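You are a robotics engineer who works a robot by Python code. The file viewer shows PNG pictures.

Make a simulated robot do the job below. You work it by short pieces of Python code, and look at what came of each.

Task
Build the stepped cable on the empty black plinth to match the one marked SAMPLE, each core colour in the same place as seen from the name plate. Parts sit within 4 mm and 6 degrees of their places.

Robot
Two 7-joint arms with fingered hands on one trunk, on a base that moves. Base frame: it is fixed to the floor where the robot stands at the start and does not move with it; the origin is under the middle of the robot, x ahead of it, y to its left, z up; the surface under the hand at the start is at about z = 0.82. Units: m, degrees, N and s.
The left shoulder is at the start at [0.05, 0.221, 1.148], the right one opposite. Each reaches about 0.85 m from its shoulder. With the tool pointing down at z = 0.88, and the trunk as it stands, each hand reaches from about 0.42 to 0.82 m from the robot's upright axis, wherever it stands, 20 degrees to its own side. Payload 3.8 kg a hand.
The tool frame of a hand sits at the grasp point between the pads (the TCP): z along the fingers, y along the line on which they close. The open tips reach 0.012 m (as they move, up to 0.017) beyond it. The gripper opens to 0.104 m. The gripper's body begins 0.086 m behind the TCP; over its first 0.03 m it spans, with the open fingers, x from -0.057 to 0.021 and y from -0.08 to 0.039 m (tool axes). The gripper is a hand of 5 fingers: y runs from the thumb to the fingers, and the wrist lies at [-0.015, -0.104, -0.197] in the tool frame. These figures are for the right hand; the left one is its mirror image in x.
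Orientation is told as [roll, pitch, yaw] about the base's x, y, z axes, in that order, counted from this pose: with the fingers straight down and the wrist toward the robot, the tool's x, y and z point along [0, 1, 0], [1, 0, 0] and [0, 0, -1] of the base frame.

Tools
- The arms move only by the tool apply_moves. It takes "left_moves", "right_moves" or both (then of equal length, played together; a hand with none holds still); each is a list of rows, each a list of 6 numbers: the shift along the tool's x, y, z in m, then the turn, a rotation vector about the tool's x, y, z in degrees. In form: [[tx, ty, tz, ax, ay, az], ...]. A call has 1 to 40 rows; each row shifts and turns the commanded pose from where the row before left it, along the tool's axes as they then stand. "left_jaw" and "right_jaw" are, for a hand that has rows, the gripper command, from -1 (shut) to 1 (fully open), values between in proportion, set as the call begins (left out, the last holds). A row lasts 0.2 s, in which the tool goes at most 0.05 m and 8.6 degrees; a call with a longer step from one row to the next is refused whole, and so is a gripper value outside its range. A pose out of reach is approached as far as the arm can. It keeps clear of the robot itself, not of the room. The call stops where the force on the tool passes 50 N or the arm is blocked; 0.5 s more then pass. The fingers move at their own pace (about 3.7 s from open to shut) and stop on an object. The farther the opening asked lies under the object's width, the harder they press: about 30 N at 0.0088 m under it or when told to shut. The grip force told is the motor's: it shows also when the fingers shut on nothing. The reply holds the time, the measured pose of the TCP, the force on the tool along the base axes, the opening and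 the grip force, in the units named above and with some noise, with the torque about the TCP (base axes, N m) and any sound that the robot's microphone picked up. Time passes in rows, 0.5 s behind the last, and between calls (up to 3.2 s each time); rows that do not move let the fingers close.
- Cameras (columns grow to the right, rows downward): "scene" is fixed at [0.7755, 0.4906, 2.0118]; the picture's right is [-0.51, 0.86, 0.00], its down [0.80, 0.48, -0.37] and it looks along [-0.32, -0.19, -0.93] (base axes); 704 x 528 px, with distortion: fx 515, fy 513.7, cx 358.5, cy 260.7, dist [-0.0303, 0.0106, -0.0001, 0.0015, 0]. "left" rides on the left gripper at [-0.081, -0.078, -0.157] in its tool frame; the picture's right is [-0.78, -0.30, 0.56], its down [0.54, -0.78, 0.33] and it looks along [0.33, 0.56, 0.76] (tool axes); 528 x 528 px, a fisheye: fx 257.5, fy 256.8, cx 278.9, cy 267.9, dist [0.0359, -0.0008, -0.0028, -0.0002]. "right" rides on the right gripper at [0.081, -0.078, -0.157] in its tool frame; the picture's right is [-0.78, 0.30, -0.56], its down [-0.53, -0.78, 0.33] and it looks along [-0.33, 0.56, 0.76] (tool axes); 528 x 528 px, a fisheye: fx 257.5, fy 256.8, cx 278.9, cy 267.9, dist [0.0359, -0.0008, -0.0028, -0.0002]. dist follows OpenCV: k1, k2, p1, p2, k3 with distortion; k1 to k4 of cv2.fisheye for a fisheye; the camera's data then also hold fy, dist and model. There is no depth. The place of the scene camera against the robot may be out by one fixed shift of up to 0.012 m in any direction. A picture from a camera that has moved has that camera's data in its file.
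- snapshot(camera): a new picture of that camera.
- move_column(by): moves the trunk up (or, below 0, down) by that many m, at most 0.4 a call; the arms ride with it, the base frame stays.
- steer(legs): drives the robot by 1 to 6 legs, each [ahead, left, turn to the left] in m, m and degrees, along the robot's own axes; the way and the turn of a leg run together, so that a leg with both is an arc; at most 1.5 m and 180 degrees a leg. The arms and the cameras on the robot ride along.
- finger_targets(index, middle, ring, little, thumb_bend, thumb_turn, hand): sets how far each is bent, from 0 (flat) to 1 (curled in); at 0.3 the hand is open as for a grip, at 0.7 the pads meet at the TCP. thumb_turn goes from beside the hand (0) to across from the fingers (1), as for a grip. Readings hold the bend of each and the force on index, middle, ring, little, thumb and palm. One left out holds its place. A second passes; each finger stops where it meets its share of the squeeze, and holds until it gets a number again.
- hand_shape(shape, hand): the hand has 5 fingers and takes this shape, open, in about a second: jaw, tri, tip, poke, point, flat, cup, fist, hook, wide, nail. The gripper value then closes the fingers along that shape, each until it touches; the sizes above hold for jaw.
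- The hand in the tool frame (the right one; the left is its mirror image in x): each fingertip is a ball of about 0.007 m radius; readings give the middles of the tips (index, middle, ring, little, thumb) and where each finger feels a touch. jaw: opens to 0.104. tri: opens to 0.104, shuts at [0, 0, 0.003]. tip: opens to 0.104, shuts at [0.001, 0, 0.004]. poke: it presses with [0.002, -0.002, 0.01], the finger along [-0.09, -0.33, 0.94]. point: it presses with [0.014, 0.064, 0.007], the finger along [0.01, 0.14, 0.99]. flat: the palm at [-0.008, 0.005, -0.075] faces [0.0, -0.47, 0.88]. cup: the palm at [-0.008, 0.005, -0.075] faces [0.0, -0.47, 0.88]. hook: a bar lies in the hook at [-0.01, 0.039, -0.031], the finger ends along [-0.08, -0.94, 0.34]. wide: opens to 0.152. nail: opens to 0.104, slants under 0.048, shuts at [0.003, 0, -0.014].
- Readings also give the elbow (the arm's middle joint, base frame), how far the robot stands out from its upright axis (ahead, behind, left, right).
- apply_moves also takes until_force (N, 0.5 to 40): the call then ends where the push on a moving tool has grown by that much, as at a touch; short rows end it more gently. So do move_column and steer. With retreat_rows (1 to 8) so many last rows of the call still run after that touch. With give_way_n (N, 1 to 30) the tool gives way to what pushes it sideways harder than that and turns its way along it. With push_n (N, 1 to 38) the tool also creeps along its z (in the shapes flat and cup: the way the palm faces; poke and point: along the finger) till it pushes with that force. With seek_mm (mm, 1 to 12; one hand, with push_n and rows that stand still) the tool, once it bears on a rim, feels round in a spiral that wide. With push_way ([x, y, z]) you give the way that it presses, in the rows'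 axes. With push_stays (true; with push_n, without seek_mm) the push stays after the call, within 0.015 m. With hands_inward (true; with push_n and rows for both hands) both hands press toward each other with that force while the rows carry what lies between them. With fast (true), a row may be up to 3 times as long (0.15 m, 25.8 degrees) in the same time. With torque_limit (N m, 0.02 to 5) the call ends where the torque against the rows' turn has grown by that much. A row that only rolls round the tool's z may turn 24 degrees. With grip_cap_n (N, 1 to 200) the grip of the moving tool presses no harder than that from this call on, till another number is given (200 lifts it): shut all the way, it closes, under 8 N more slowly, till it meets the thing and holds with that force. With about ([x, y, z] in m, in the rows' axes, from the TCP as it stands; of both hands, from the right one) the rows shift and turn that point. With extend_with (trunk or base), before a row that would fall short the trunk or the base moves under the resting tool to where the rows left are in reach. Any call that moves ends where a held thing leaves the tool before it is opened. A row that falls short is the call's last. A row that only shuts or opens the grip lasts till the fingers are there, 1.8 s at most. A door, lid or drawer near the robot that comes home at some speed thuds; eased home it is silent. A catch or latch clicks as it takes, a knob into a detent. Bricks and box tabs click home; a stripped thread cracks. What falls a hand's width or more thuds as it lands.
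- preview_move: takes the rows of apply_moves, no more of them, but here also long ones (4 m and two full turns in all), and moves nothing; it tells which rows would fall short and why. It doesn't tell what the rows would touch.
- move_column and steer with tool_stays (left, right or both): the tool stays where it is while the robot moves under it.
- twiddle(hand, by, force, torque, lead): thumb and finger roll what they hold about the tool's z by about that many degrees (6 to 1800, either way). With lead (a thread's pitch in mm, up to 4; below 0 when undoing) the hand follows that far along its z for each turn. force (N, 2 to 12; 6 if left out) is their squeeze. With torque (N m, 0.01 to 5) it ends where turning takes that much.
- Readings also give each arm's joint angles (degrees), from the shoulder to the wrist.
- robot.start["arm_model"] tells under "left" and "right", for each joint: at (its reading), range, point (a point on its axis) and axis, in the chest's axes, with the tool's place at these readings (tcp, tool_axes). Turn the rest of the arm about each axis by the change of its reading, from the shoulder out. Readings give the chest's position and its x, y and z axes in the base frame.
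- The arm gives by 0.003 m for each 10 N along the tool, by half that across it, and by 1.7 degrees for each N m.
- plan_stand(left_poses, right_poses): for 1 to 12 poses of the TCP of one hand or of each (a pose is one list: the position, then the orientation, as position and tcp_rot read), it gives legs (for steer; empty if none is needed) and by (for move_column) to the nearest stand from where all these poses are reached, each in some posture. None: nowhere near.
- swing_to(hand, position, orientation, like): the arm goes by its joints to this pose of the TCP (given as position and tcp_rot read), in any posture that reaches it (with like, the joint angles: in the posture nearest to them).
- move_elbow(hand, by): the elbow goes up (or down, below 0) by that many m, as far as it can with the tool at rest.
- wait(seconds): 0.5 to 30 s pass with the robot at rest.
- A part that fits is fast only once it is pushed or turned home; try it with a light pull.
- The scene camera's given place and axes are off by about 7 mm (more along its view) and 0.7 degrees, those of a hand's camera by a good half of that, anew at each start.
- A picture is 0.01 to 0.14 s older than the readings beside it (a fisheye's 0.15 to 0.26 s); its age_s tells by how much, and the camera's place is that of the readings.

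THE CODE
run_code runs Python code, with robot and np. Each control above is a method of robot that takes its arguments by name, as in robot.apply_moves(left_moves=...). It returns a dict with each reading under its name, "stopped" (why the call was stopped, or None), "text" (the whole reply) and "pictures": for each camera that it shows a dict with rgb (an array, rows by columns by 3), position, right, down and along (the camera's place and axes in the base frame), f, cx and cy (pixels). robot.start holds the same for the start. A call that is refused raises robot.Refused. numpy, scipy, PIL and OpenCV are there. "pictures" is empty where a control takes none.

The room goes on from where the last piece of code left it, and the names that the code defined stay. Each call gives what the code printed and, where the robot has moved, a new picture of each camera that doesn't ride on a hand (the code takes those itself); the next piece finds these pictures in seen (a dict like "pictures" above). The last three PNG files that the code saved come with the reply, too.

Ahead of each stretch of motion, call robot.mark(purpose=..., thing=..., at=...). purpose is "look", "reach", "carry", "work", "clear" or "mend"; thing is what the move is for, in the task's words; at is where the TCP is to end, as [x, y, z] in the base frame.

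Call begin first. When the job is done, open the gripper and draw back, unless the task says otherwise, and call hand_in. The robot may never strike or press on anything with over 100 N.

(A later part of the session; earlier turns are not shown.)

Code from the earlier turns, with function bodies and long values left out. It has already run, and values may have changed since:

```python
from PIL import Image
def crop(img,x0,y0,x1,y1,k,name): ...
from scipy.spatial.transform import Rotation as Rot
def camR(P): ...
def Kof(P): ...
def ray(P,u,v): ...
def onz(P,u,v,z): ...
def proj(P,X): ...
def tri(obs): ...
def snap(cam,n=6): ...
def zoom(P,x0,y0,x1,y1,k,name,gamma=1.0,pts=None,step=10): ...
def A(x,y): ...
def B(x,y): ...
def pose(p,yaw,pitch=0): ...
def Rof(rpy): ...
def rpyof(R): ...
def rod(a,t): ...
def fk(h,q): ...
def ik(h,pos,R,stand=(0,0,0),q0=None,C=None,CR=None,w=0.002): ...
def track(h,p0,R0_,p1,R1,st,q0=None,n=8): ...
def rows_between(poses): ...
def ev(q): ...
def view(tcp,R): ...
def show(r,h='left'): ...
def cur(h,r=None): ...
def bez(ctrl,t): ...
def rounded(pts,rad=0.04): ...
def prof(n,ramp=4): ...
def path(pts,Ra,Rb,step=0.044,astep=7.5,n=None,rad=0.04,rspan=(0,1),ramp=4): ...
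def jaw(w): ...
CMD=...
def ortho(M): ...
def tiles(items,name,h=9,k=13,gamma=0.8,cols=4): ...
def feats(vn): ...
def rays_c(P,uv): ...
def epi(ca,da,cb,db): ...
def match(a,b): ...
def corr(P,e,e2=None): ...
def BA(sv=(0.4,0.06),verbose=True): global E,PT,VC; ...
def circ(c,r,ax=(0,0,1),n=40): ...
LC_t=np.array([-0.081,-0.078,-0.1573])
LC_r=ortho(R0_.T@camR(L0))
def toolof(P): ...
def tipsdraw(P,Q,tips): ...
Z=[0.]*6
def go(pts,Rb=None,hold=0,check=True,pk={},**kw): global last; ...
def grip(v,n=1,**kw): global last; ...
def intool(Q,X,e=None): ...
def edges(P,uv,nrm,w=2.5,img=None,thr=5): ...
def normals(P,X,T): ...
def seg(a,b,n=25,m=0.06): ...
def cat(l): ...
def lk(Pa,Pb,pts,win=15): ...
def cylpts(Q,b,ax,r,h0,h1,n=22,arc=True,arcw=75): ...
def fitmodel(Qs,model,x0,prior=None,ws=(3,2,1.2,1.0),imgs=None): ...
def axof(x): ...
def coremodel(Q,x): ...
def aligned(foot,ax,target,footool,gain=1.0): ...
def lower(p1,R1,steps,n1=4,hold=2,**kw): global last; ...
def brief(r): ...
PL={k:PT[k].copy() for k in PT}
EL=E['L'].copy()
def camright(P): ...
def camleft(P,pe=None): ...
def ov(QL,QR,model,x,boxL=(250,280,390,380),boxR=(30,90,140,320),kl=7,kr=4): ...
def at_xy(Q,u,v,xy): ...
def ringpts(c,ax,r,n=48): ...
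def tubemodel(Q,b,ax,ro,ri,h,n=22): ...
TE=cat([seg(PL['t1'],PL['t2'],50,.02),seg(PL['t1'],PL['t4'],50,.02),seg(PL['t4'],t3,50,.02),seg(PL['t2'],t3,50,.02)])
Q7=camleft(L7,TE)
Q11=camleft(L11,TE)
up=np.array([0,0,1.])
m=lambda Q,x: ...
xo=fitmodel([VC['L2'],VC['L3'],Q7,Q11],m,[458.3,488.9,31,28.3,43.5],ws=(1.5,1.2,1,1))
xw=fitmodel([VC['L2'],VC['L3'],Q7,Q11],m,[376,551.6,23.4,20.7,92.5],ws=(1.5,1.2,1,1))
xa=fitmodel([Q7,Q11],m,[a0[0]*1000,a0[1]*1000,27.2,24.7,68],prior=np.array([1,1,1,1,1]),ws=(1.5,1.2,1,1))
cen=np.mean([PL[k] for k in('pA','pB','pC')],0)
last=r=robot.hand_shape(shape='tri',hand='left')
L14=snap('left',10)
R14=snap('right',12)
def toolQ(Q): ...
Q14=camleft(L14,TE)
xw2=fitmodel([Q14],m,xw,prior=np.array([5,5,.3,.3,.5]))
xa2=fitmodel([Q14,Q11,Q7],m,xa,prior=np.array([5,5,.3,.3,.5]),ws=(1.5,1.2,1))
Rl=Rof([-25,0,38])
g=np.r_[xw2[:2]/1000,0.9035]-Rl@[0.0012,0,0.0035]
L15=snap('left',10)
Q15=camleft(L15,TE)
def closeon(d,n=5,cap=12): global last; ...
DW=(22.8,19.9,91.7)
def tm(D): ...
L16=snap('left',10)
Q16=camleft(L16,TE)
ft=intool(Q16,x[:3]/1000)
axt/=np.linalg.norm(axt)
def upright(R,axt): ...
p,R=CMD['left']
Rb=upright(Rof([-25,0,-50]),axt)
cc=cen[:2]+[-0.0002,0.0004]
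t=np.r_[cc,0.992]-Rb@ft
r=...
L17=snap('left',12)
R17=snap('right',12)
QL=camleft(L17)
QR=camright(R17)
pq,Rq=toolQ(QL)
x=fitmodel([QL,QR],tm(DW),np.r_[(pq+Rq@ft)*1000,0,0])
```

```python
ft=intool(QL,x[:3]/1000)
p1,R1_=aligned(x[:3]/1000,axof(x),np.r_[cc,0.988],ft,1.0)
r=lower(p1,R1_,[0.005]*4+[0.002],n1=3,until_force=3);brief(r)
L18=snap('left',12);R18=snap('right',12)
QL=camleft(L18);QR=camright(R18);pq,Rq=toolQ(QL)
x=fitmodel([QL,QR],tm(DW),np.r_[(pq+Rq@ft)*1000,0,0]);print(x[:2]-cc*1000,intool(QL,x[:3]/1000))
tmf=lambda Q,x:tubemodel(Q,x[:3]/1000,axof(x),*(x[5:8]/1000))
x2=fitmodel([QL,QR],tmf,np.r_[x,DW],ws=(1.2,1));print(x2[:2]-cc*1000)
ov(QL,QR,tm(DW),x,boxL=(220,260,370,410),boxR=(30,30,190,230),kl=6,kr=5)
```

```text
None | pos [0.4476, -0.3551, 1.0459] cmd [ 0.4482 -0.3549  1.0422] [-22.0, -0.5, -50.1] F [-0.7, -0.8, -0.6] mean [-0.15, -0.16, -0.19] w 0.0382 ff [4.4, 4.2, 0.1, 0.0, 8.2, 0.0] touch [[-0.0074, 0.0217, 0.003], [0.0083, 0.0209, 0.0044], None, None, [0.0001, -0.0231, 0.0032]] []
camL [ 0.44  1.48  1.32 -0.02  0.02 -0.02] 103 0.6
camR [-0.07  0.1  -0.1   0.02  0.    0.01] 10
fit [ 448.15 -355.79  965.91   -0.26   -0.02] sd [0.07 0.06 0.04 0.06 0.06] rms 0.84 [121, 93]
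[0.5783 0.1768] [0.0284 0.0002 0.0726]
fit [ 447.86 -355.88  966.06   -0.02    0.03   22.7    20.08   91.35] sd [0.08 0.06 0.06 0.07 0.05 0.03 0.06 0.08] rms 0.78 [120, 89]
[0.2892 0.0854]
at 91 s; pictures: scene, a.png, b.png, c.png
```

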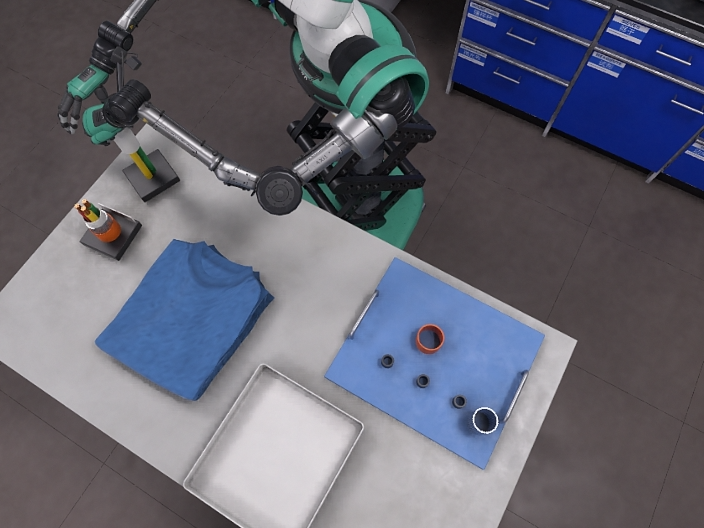

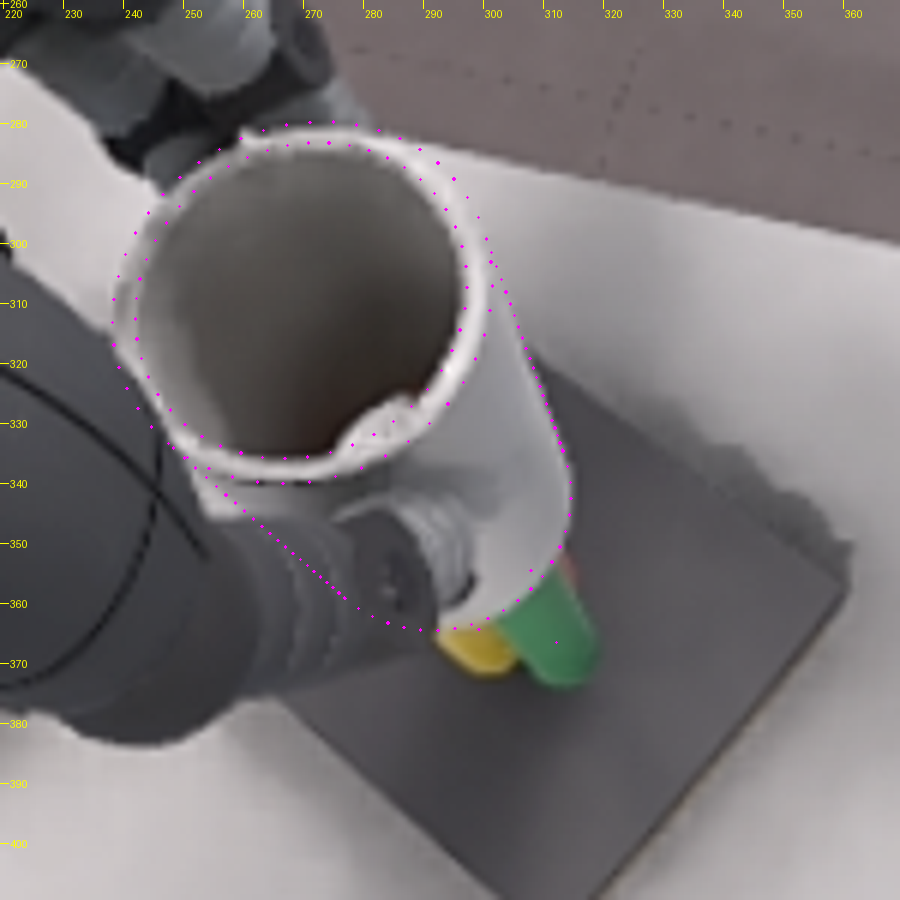

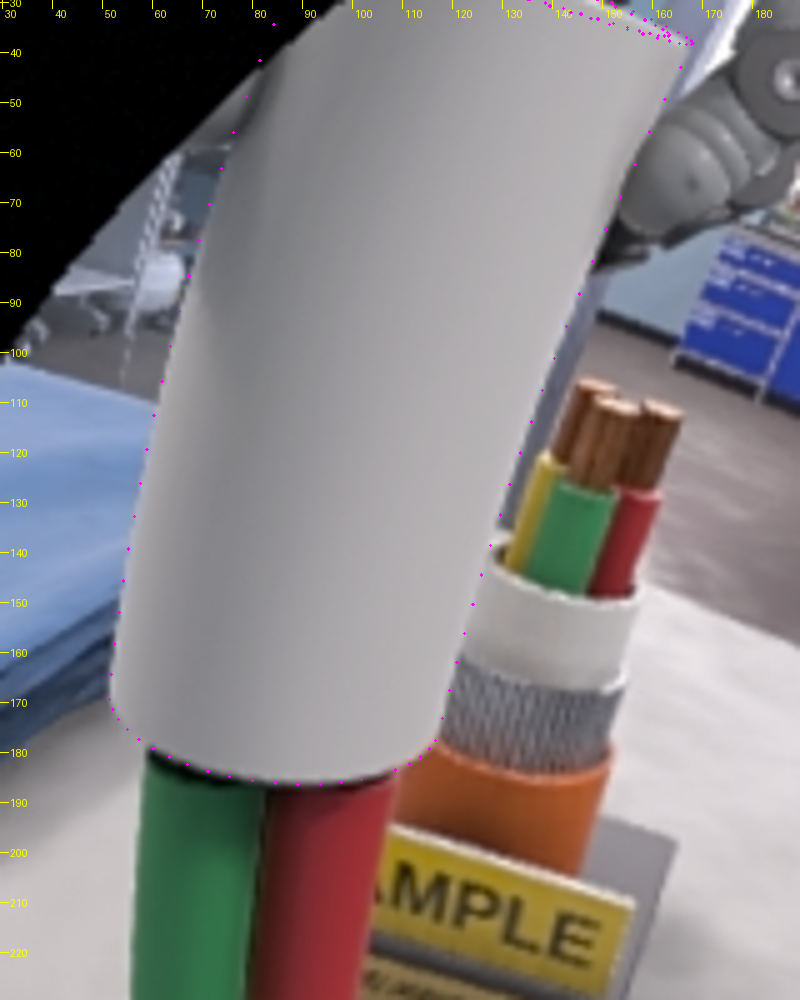

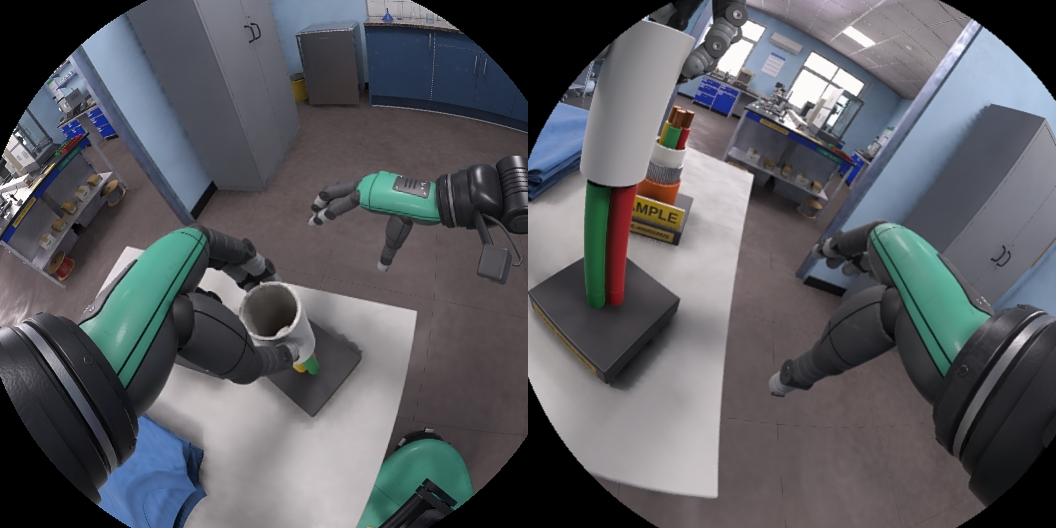

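```python
p,R=CMD['left']
r=lower(p+[-0.0003,-0.0001,-0.001],R,[0.0015]*6+[0.003]+[0.005]*20+[0.004,0.003,0.002,0.0012,0.001],n1=1,until_force=3);brief(r)
def measure(D,ft,**kw):
    global QL,QR
    QL=camleft(snap('left',12));QR=camright(snap('right',12));pq,Rq=toolQ(QL)
    x=fitmodel([QL,QR],tm(D),np.r_[(pq+Rq@ft)*1000,0,0],**kw);print('off',x[:2]-cc*1000,'in tool',intool(QL,x[:3]/1000))
    x2=fitmodel([QL,QR],tmf,np.r_[x,D],ws=(1.2,1));print('off2',x2[:2]-cc*1000)
    return x,x2
x,x2=measure(DW,ft)
ov(QL,QR,tm(DW),x,boxL=(200,220,380,410),boxR=(0,100,170,340),kl=5,kr=4)
```

```text
stopped in row 35 (left hand): the force on the tool changed by as much as was asked; the commanded pose now lies on the row's line, as far along as the tool got | pos [0.4492, -0.356, 0.9226] cmd [ 0.4492 -0.356   0.9226] [-22.0, -0.5, -50.1] F [0.3, -0.2, -0.7] mean [-0.2, -0.16, 0.88] w 0.0381 ff [5.8, 6.1, 0.0, 0.0, 11.9, 0.1] touch [[-0.0072, 0.021, 0.0035], [0.0085, 0.0215, 0.004], None, None, [-0.0003, -0.0251, 0.0029]] []
camL [ 0.01  0.69  1.15  0.04  0.02 -0.13] 88 0.69
camR [-0.28  0.07 -0.18  0.02  0.02 -0.01] 10
fit [ 448.48 -355.97  842.75   -0.18    0.01] sd [0.07 0.07 0.07 0.06 0.05] rms 0.76 [118, 118]
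off [ 0.9047 -0.009 ] in tool [ 0.0285 -0.0001  0.0731]
fit [ 448.1  -356.11  843.86    0.17    0.12   22.78   20.15   90.34] sd [0.09 0.06 0.18 0.07 0.05 0.03 0.05 0.2 ] rms 0.69 [126, 119]
off2 [ 0.5302 -0.1521]
at 100 s; pictures: scene, a.png, b.png, c.png
```

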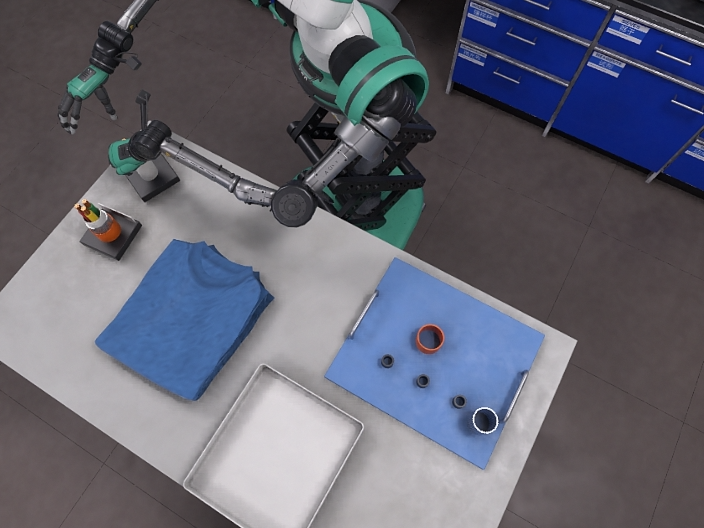

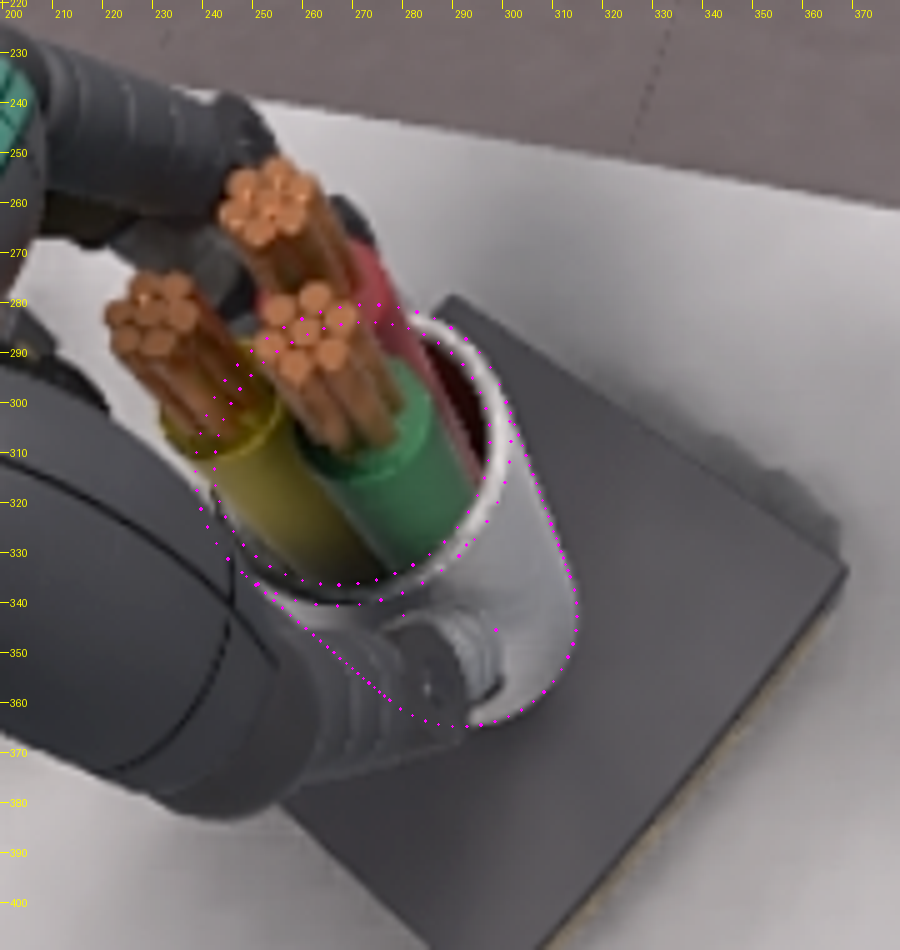

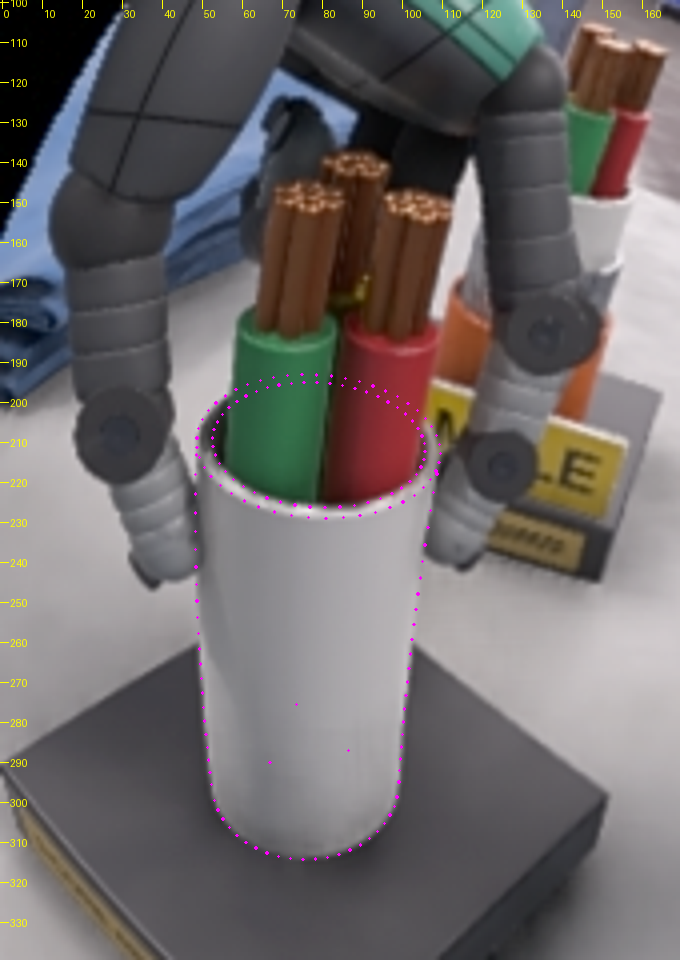

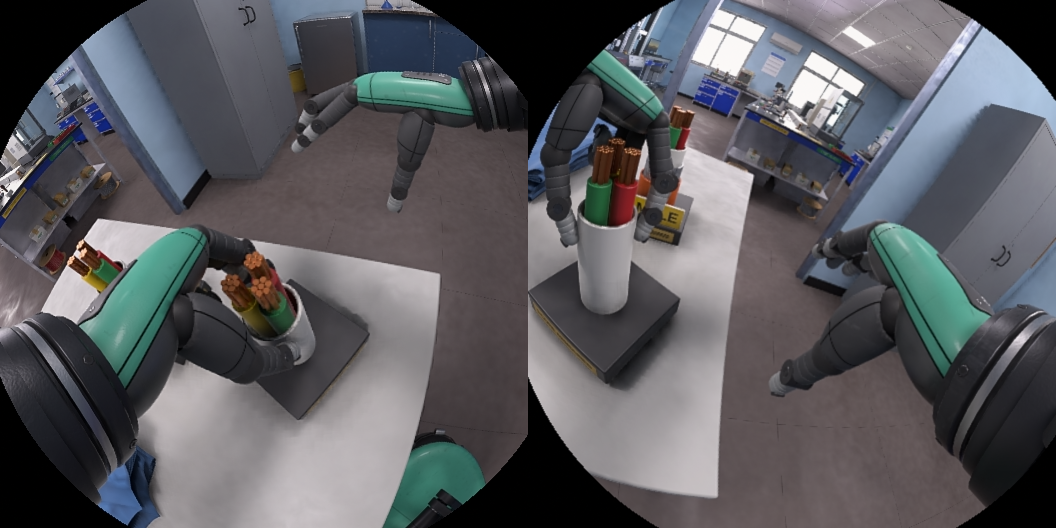

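```python
xW=x2.copy()
print('handle',tri([(VC['S0'],*B(748,668)),(Q11,181,416.5)]))
p,R=CMD['left']
robot.mark(purpose='clear',thing='white inner sleeve',at=(p+[0.01,0.012,0.11]).tolist())
r=grip(jaw(0.07),1);brief(r)
assert r['left_gripper_width']>0.06
CMD['left']=(p,cur('left')[1])
Rl=Rof([-38,0,50]);g=np.array([0.5612,0.6707,0.8795])-Rl@[0.0,0,0.0035]
robot.mark(purpose='reach',thing='wire armour sleeve',at=g.tolist())
r=go([p+[0.01,0.012,0.12],[0.53,-0.18,1.05],[0.64,0.14,1.04],[0.61,0.5,1.0],g+[0,-0.01,0.085],g+[0,0,0.045]],Rl,hold=1,pk=dict(step=0.045,ramp=5,rad=0.035,rspan=(0.08,0.97)));show(r);print(r['left_elbow'])
L20=snap('left',10);R20=snap('right',12)
Q20=camleft(L20,TE);pq,Rq=toolQ(Q20);print(pq,rpyof(Rq))
xa3=fitmodel([Q20],m,xa2,prior=np.array([5,5,.5,.5,.3]),ws=(2,1.2,1))
QR=camright(R20);print(fitmodel([QR],lambda Q,y:tubemodel(Q,np.r_[y[:2],843.3]/1000,up,0.02275,0.0201,0.0909),xW[:2],ws=(1.5,1)))
zoom(Q20,200,250,360,410,6,'a.png',0.8,pts=proj(Q20,m(Q20,xa3)[0]));zoom(R20,20,110,150,330,4,'b.png',0.8);Image.fromarray(L20['rgb']).save('c.png')
```

```text
handle (array([0.5267, 0.7108, 0.8575]), [array([-1.1,  1. ]), array([-0.4,  1.8])])
None | pos [0.4492, -0.3563, 0.9222] cmd [ 0.4492 -0.356   0.9226] [-22.0, -0.5, -50.1] F [-0.1, 1.0, 0.4] mean [0.01, 0.09, 0.2] w 0.0704 ff [0.1, 0.0, 0.0, 0.0, 0.0, 0.0] touch None []
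stopped None | t 108.4
  position [0.5585, 0.6742, 0.9272]
  tcp_rot [-38.2, 0.0, 49.8]
  contact_force [0.1, -0.3, -0.8]
  ft_torque [-0.02, 0.0, 0.01]
  gripper_width 0.0704
  grip_force 0.0
  finger forces [0.0, 0.1, 0.0, 0.0, 0.0, 0.0]
  fingertips [[-0.0091, 0.0413, 0.0038], [0.0083, 0.043, 0.0039], [0.0254, -0.0075, -0.0556], [0.0359, -0.0073, -0.0624], [-0.0002, -0.0419, 0.0034]]
  joint angles [93.9, 119.3, -104.1, 60.8, 137.8, -32.8, 4.0]
  base [0.0042, 0.0017, -25.1] chest [0.0103, -0.005, 1.1535]
  * left joints allow a turn about the tool's z of [40.0, -80.0]
[0.1457, 0.4719, 1.1486]
camL [-0.81  0.45 -0.75 -0.06 -0.02  0.01] 99 0.5
[0.5585 0.6732 0.9266] [-38.1257   0.0548  49.781 ]
fit [561.23 670.85  26.02  23.43  68.41] sd [0.12 0.07 0.06 0.06 0.29] rms 0.75 [114]
camR [-0.36 -0.16 -0.41  0.03  0.03 -0.02] 10
fit [ 448.7  -356.17] sd [0.05 0.04] rms 0.6 [116]
[ 448.6982 -356.1688]
at 108 s; pictures: scene, a.png, b.png, c.png
```

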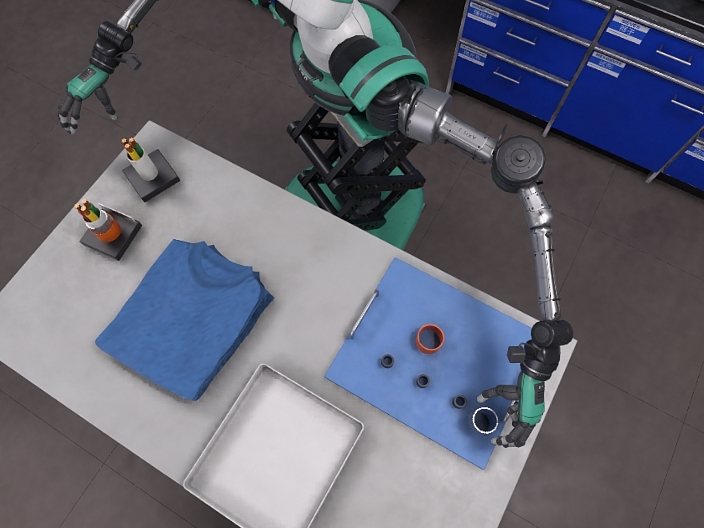

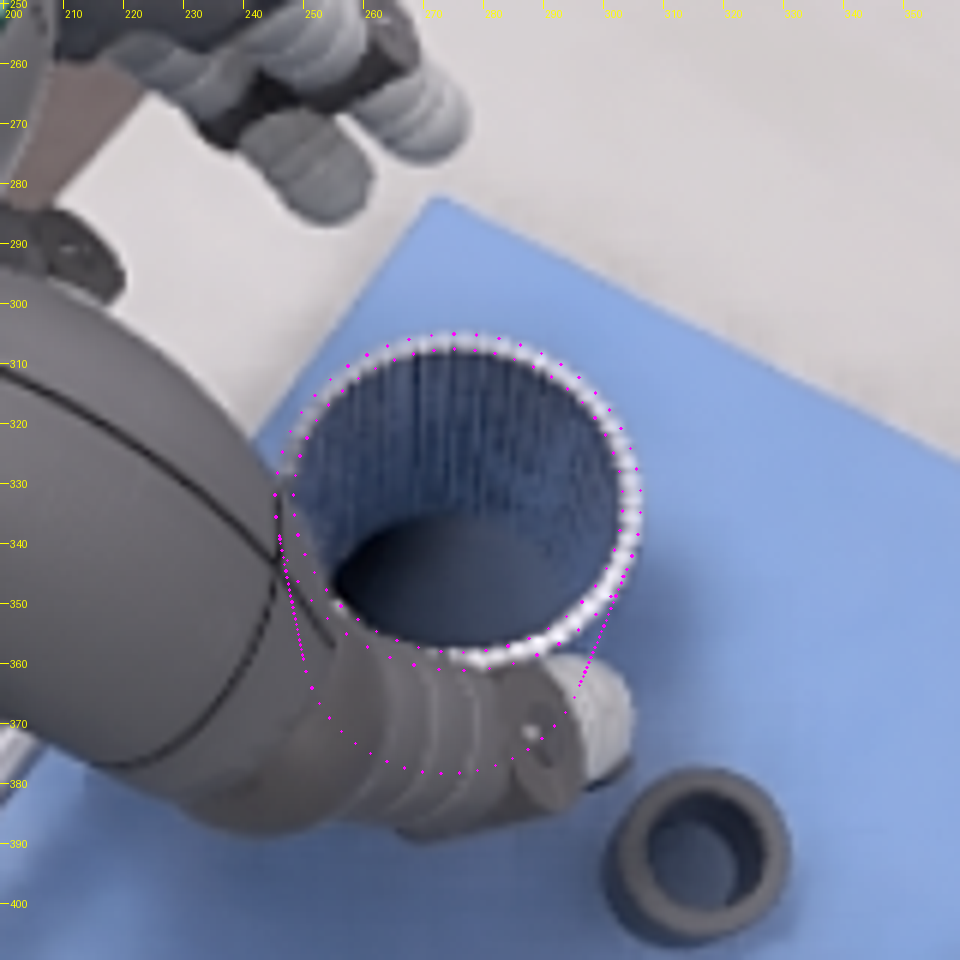

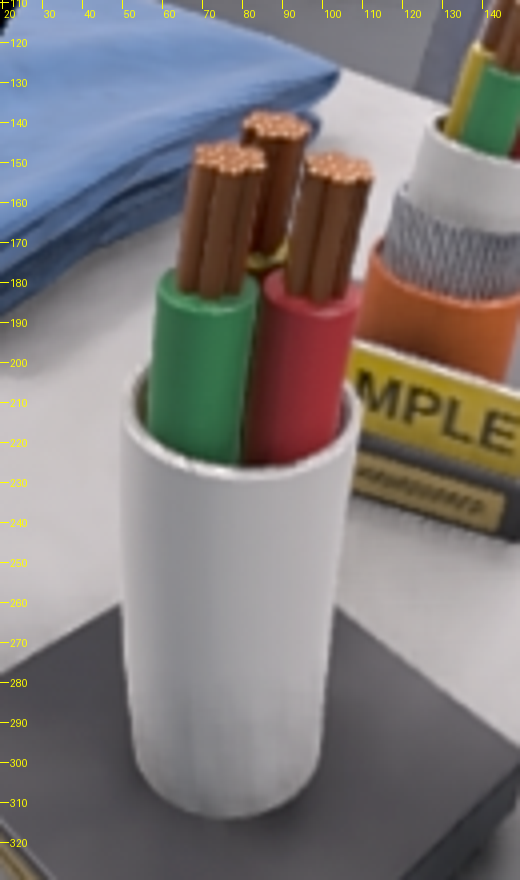

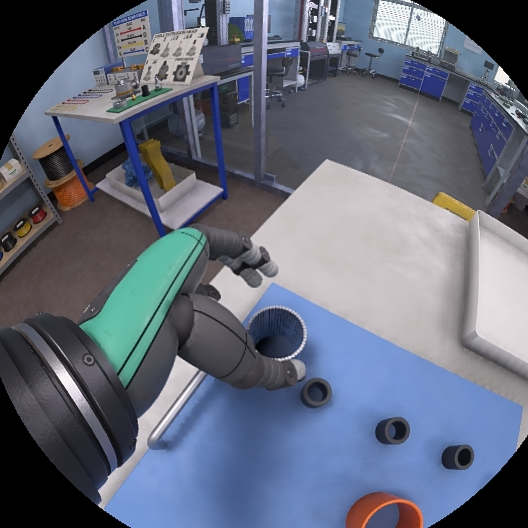

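```python
CMD['left']=(pq,cur('left')[1])
g=np.array([0.56123,0.67085,0.8795])-Rl@[0.0,-0.0005,0.0035]
r=go([g],Rl,pk=dict(step=0.018,ramp=2),left_jaw=jaw(0.066));brief(r)
assert r['stopped'] is None and max(r['left_finger forces'])<1
r=grip(-1,1,grip_cap_n=12);brief(r)
DA=(25.95,23.4,68.0)
L21=snap('left',10);Q21=camleft(L21,TE);x=fitmodel([Q21],tm(DA),np.r_[xa3[:2],826.5,0,0],prior=np.array([2,2,1,2,2]))
ft=intool(Q21,x[:3]/1000);print(ft)
zoom(Q21,190,230,380,420,5,'a.png',0.8,pts=proj(Q21,tm(DA)(Q21,x)[0]))
```

```text
None | pos [0.5591, 0.6741, 0.8823] cmd [0.5599 0.6726 0.8823] [-38.2, 0.0, 50.3] F [0.0, 0.2, -0.5] mean None w 0.0668 ff [0.1, 0.0, 0.0, 0.1, 0.1, 0.0] touch None []
None | pos [0.5593, 0.6743, 0.8822] cmd [0.5599 0.6726 0.8823] [-38.2, 0.0, 50.3] F [0.5, 0.2, -0.9] mean [0.27, 0.17, 0.08] w 0.0437 ff [6.1, 6.1, 0.0, 0.0, 11.1, 0.0] touch [[-0.0082, 0.0229, 0.0023], [0.0089, 0.0229, 0.0046], None, None, [0.0003, -0.0277, 0.0027]] []
camL [-0.43  1.58  0.04 -0.06 -0.    0.12] 71 0.53
fit [563.35 671.27 826.1   -1.78   0.17] sd [0.18 0.11 0.19 0.14 0.1 ] rms 0.83 [134]
[0.0305 0.0012 0.0459]
at 111 s; pictures: scene, a.png
```

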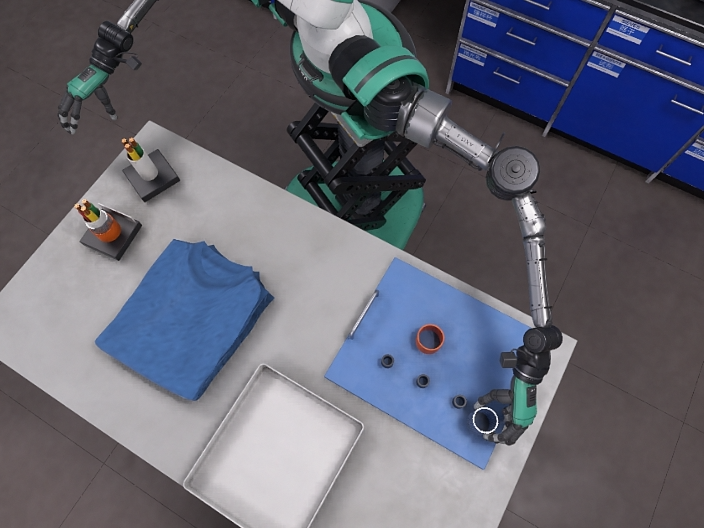

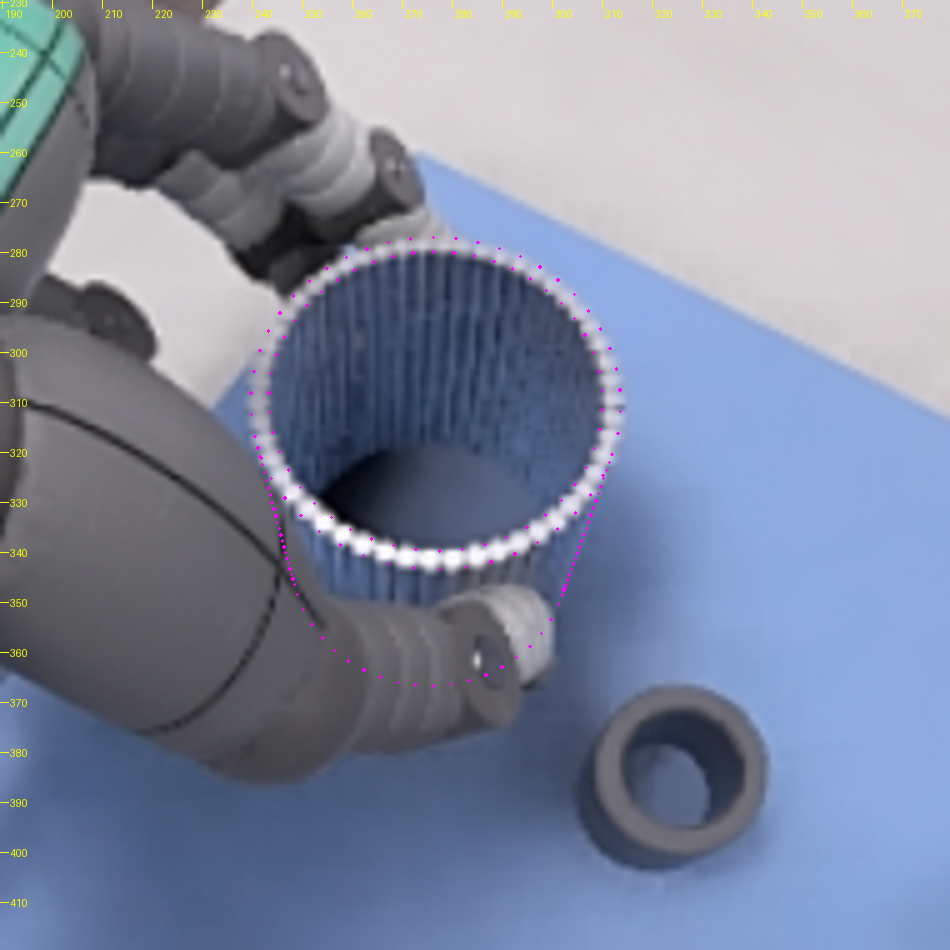

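```python
ft=intool(Q21,np.array([0.5617,0.6712,0.8263]));cc=np.array([0.4484,-0.3561])
p,R=CMD['left'];Rb=Rof([-38,0,-45]);t=np.r_[cc,0.993]-Rb@ft
robot.mark(purpose='carry',thing='wire armour sleeve',at=(np.r_[cc,0.842]-Rb@ft).tolist())
r=go([p+[0,0,0.08],[0.61,0.5,1.0],[0.64,0.14,1.04],[0.52,-0.22,1.08],t+[0.005,0.01,0.025],t],Rb,hold=2,pk=dict(step=0.043,ramp=6,rad=0.05,rspan=(0.05,0.95)));brief(r)
x,x2=measure(DA,ft)
ov(QL,QR,tm(DA),x,boxL=(210,260,360,420),boxR=(40,0,210,240),kl=6,kr=4)
```

```text
None | pos [0.4531, -0.3539, 1.0469] cmd [ 0.4505 -0.3539  1.0478] [-38.0, 0.0, -44.7] F [0.3, -0.1, -1.0] mean [0.01, -0.1, -1.39] w 0.0443 ff [5.7, 6.3, 0.1, 0.0, 12.4, 0.0] touch [[-0.0068, 0.0235, 0.0033], [0.0087, 0.0228, 0.0034], None, None, [0.0002, -0.0293, 0.0028]] []
camL [0.23 0.31 1.48 0.02 0.   0.04] 91 0.57
camR [ 0.04 -0.13 -0.07 -0.01  0.   -0.01] 10
fit [ 450.29 -357.44  991.55    1.51    2.21] sd [0.07 0.06 0.03 0.07 0.07] rms 0.76 [136, 93]
off [ 1.8868 -1.3405] in tool [ 0.0298 -0.0009  0.0457]
fit [ 450.22 -357.47  991.72    1.59    2.22   25.97   23.44   67.67] sd [0.07 0.06 0.06 0.07 0.07 0.03 0.04 0.07] rms 0.78 [140, 101]
off2 [ 1.8176 -1.3733]
at 119 s; pictures: scene, a.png, b.png, c.png
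```

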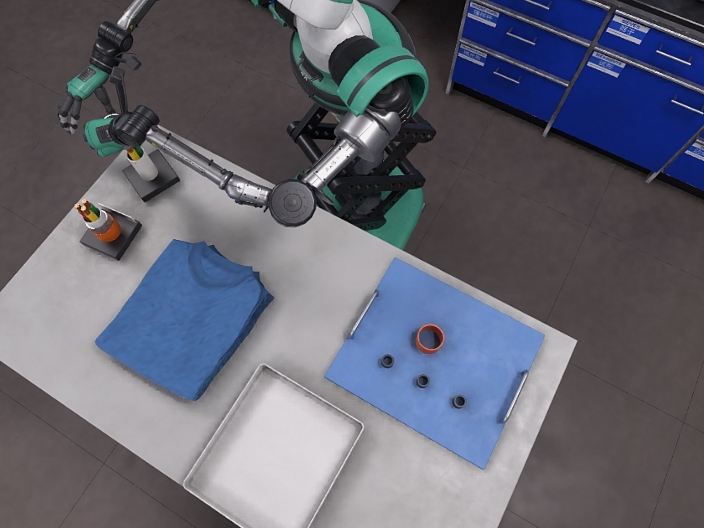

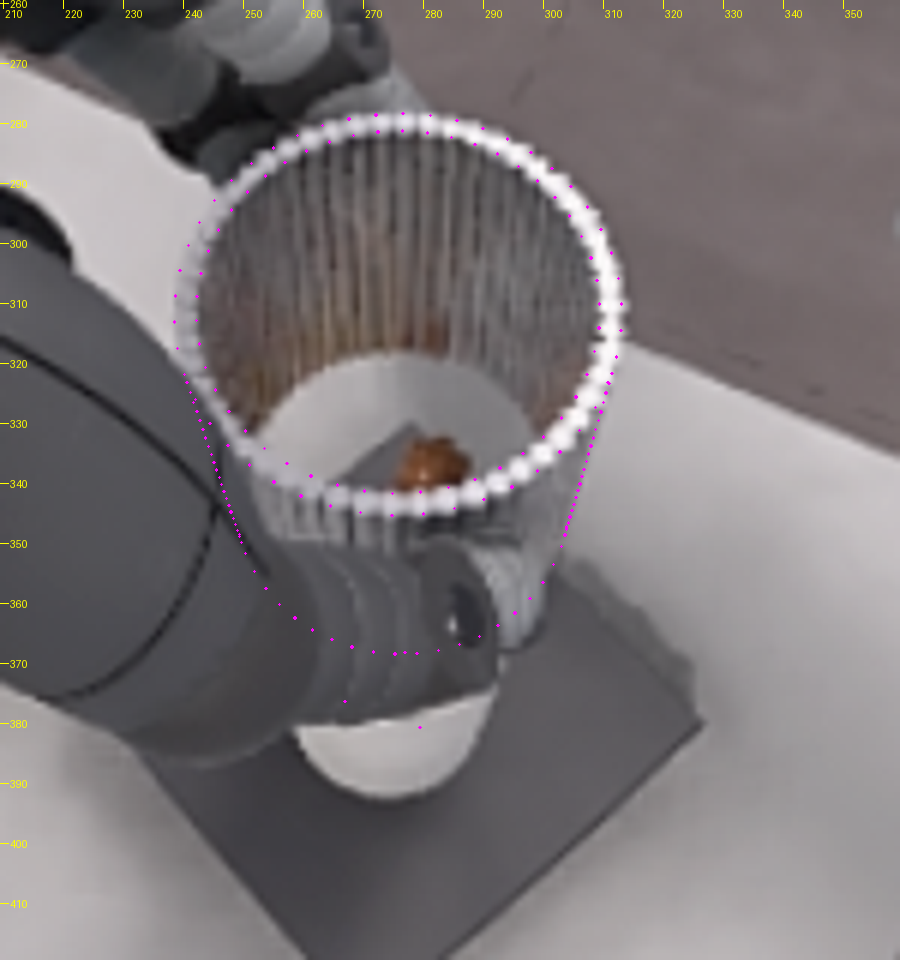

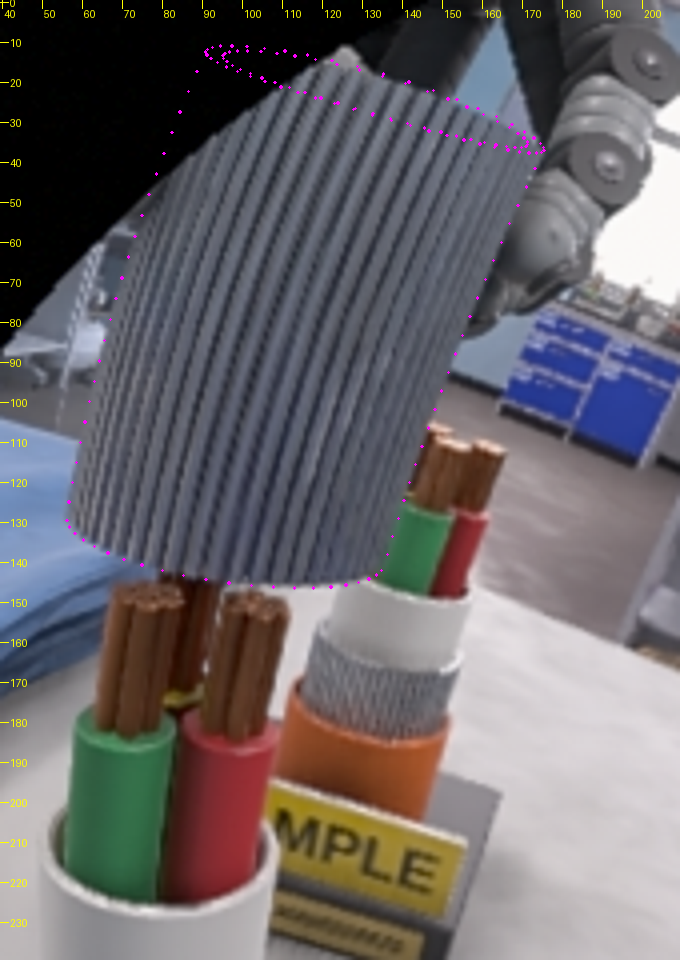

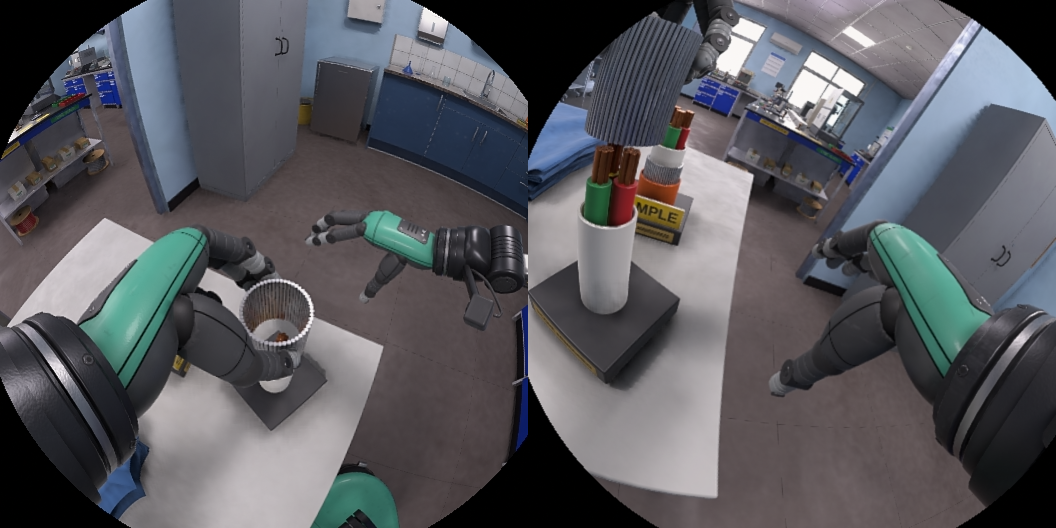

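```python
QR20=camright(R20)
wm=lambda Q,y:tubemodel(Q,np.r_[y[:2],y[2]]/1000,up,y[3]/1000,0.0201,y[4]/1000) if Q is QR20 else cylpts(Q,np.r_[y[:2],y[2]]/1000,up,y[3]/1000,0.001,0.004)
yW=fitmodel([QL,QR20],wm,[448.4,-356.1,843.3,22.75,90.9],ws=(1.5,1,1))
ft=intool(QL,x[:3]/1000)
p1,R1_=aligned(x[:3]/1000,axof(x),np.r_[cc,0.984],ft,1.0)
r=lower(p1,R1_,[0.005]*8+[0.003,0.002],n1=3,until_force=3);brief(r)
x,x2=measure(DA,ft)
yW2=fitmodel([QL,QR20],wm,[448.4,-356.1,843.3,22.75,90.9],ws=(1.5,1,1))
ov(QL,QR,tm(DA),x,boxL=(210,260,360,420),boxR=(20,80,180,330),kl=6,kr=4)
```

```text
camR [-0.36 -0.16 -0.41  0.03  0.03 -0.02] 10
fit [ 448.26 -356.39  844.11   22.75   90.44] sd [0.08 0.05 0.17 0.04 0.15] rms 0.53 [46, 117]
None | pos [0.4487, -0.3542, 0.9946] cmd [ 0.4472 -0.3546  0.9954] [-35.7, 0.6, -44.7] F [0.7, 0.0, -2.2] mean [0.12, -0.43, -2.02] w 0.0443 ff [5.5, 7.6, 0.1, 0.0, 12.4, 0.0] touch [[-0.0073, 0.023, 0.0028], [0.0077, 0.0232, 0.0037], None, None, [-0.0002, -0.0286, 0.0027]] []
camL [ 0.03  0.17  1.46  0.   -0.01  0.01] 73 0.52
camR [ 0.1  -0.05  0.06 -0.02 -0.03  0.04] 8
fit [ 447.01 -355.04  938.93    0.15   -0.41] sd [0.07 0.06 0.03 0.07 0.06] rms 0.77 [133, 125]
off [-1.3858  1.0644] in tool [ 0.0303 -0.0009  0.046 ]
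fit [ 447.06 -355.04  939.62    0.15   -0.39   26.02   23.47   67.29] sd [0.07 0.06 0.1  0.07 0.06 0.03 0.04 0.11] rms 0.72 [131, 126]
off2 [-1.345   1.0578]
fit [ 447.37 -356.83  845.3    22.64   90.  ] sd [0.14 0.08 0.22 0.05 0.16] rms 0.64 [21, 122]
at 122 s; pictures: scene, a.png, b.png, c.png
```

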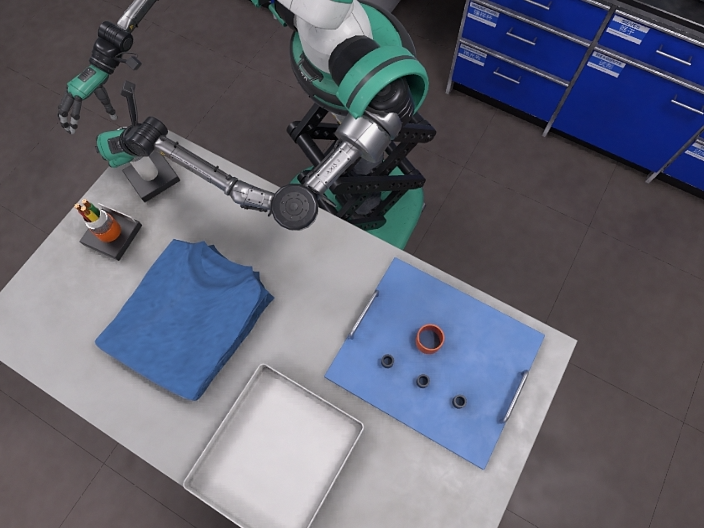

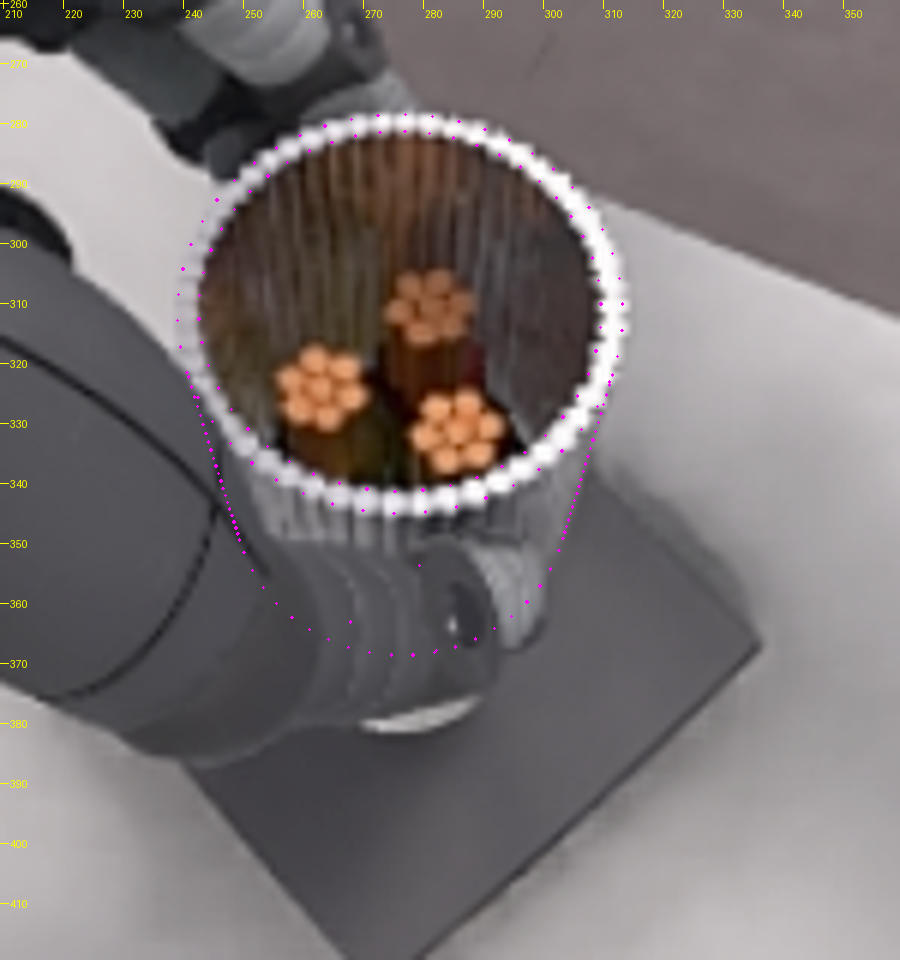

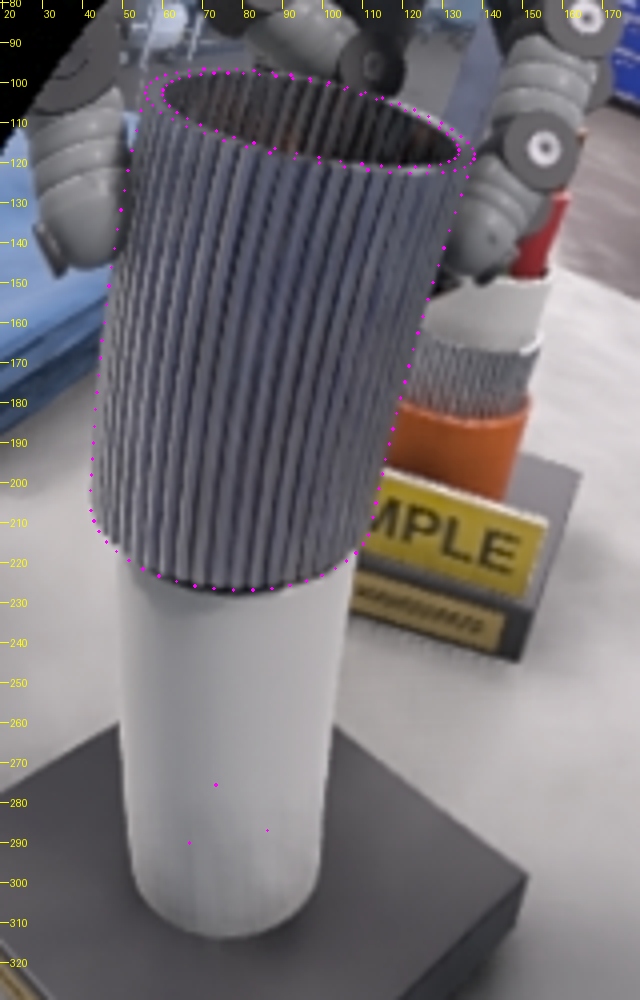

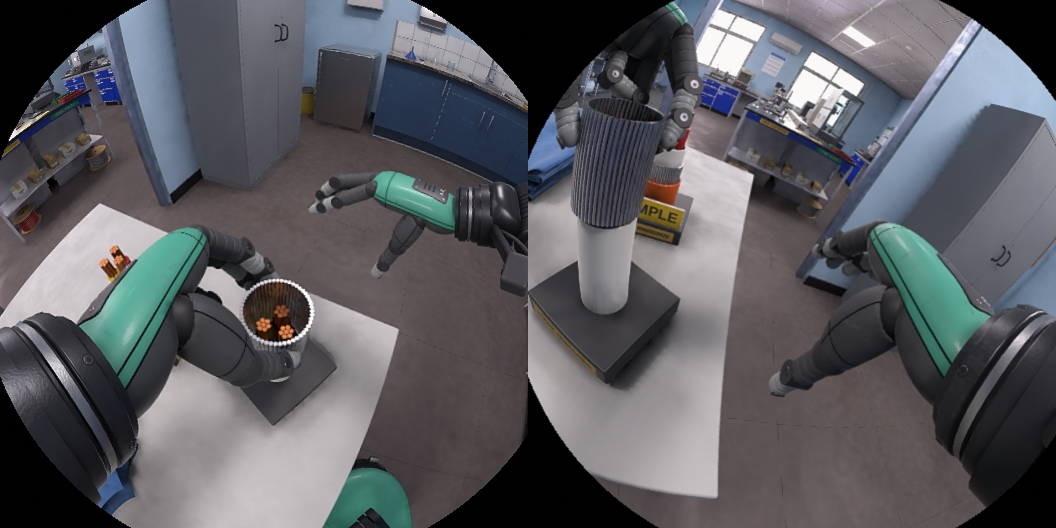

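```python
tops=np.array([onz(QL,*uv,0.9822) for uv in[(263.2,324),(281.2,310.5),(285.5,331.3)]]);print(tops,tops.mean(0))
assert np.linalg.norm(tops.mean(0)[:2]-[0.4478,-0.3561])<0.0008
cc=np.array([0.44825,-0.3563]);ft=intool(QL,x[:3]/1000)
p1,R1_=aligned(x[:3]/1000,axof(x),np.r_[cc,0.9385],ft,1.0)
r=lower(p1,R1_,[0.001]*3+[0.0012]*3+[0.002,0.003]+[0.005]*15+[0.003,0.0025,0.002,0.001,0.001],n1=1,until_force=3);brief(r)
x,x2=measure(DA,ft)
ov(QL,QR,tm(DA),x,boxL=(200,200,380,420),boxR=(0,80,180,340),kl=4,kr=4)
```

```text
[[ 0.4559 -0.3502  0.9822]
 [ 0.449  -0.3672  0.9822]
 [ 0.4378 -0.3529  0.9822]] [ 0.4476 -0.3568  0.9822]
None | pos [0.4517, -0.3554, 0.8984] cmd [ 0.4483 -0.3555  0.8988] [-35.8, 0.1, -44.7] F [-0.2, -0.1, 1.0] mean [0.16, -0.27, 0.0] w 0.0437 ff [4.8, 6.8, 0.1, 0.1, 12.2, 0.0] touch [[-0.0075, 0.0227, 0.0034], [0.0078, 0.0232, 0.0043], None, None, [0.0002, -0.029, 0.0032]] []
camL [-0.11  0.25  0.14  0.04  0.05 -0.01] 64 0.54
camR [-0.15 -0.01 -0.26  0.02  0.02 -0.  ] 10
fit [ 448.23 -356.62  843.58   -0.08    0.38] sd [0.07 0.08 0.08 0.07 0.08] rms 0.89 [106, 113]
off [-0.0221 -0.3211] in tool [ 0.0294 -0.0007  0.0454]
fit [ 448.07 -356.71  844.31    0.1     0.55   25.9    23.38   66.91] sd [0.08 0.08 0.21 0.09 0.08 0.03 0.05 0.23] rms 0.88 [109, 108]
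off2 [-0.1846 -0.4112]
at 129 s; pictures: scene, a.png, b.png, c.png
```

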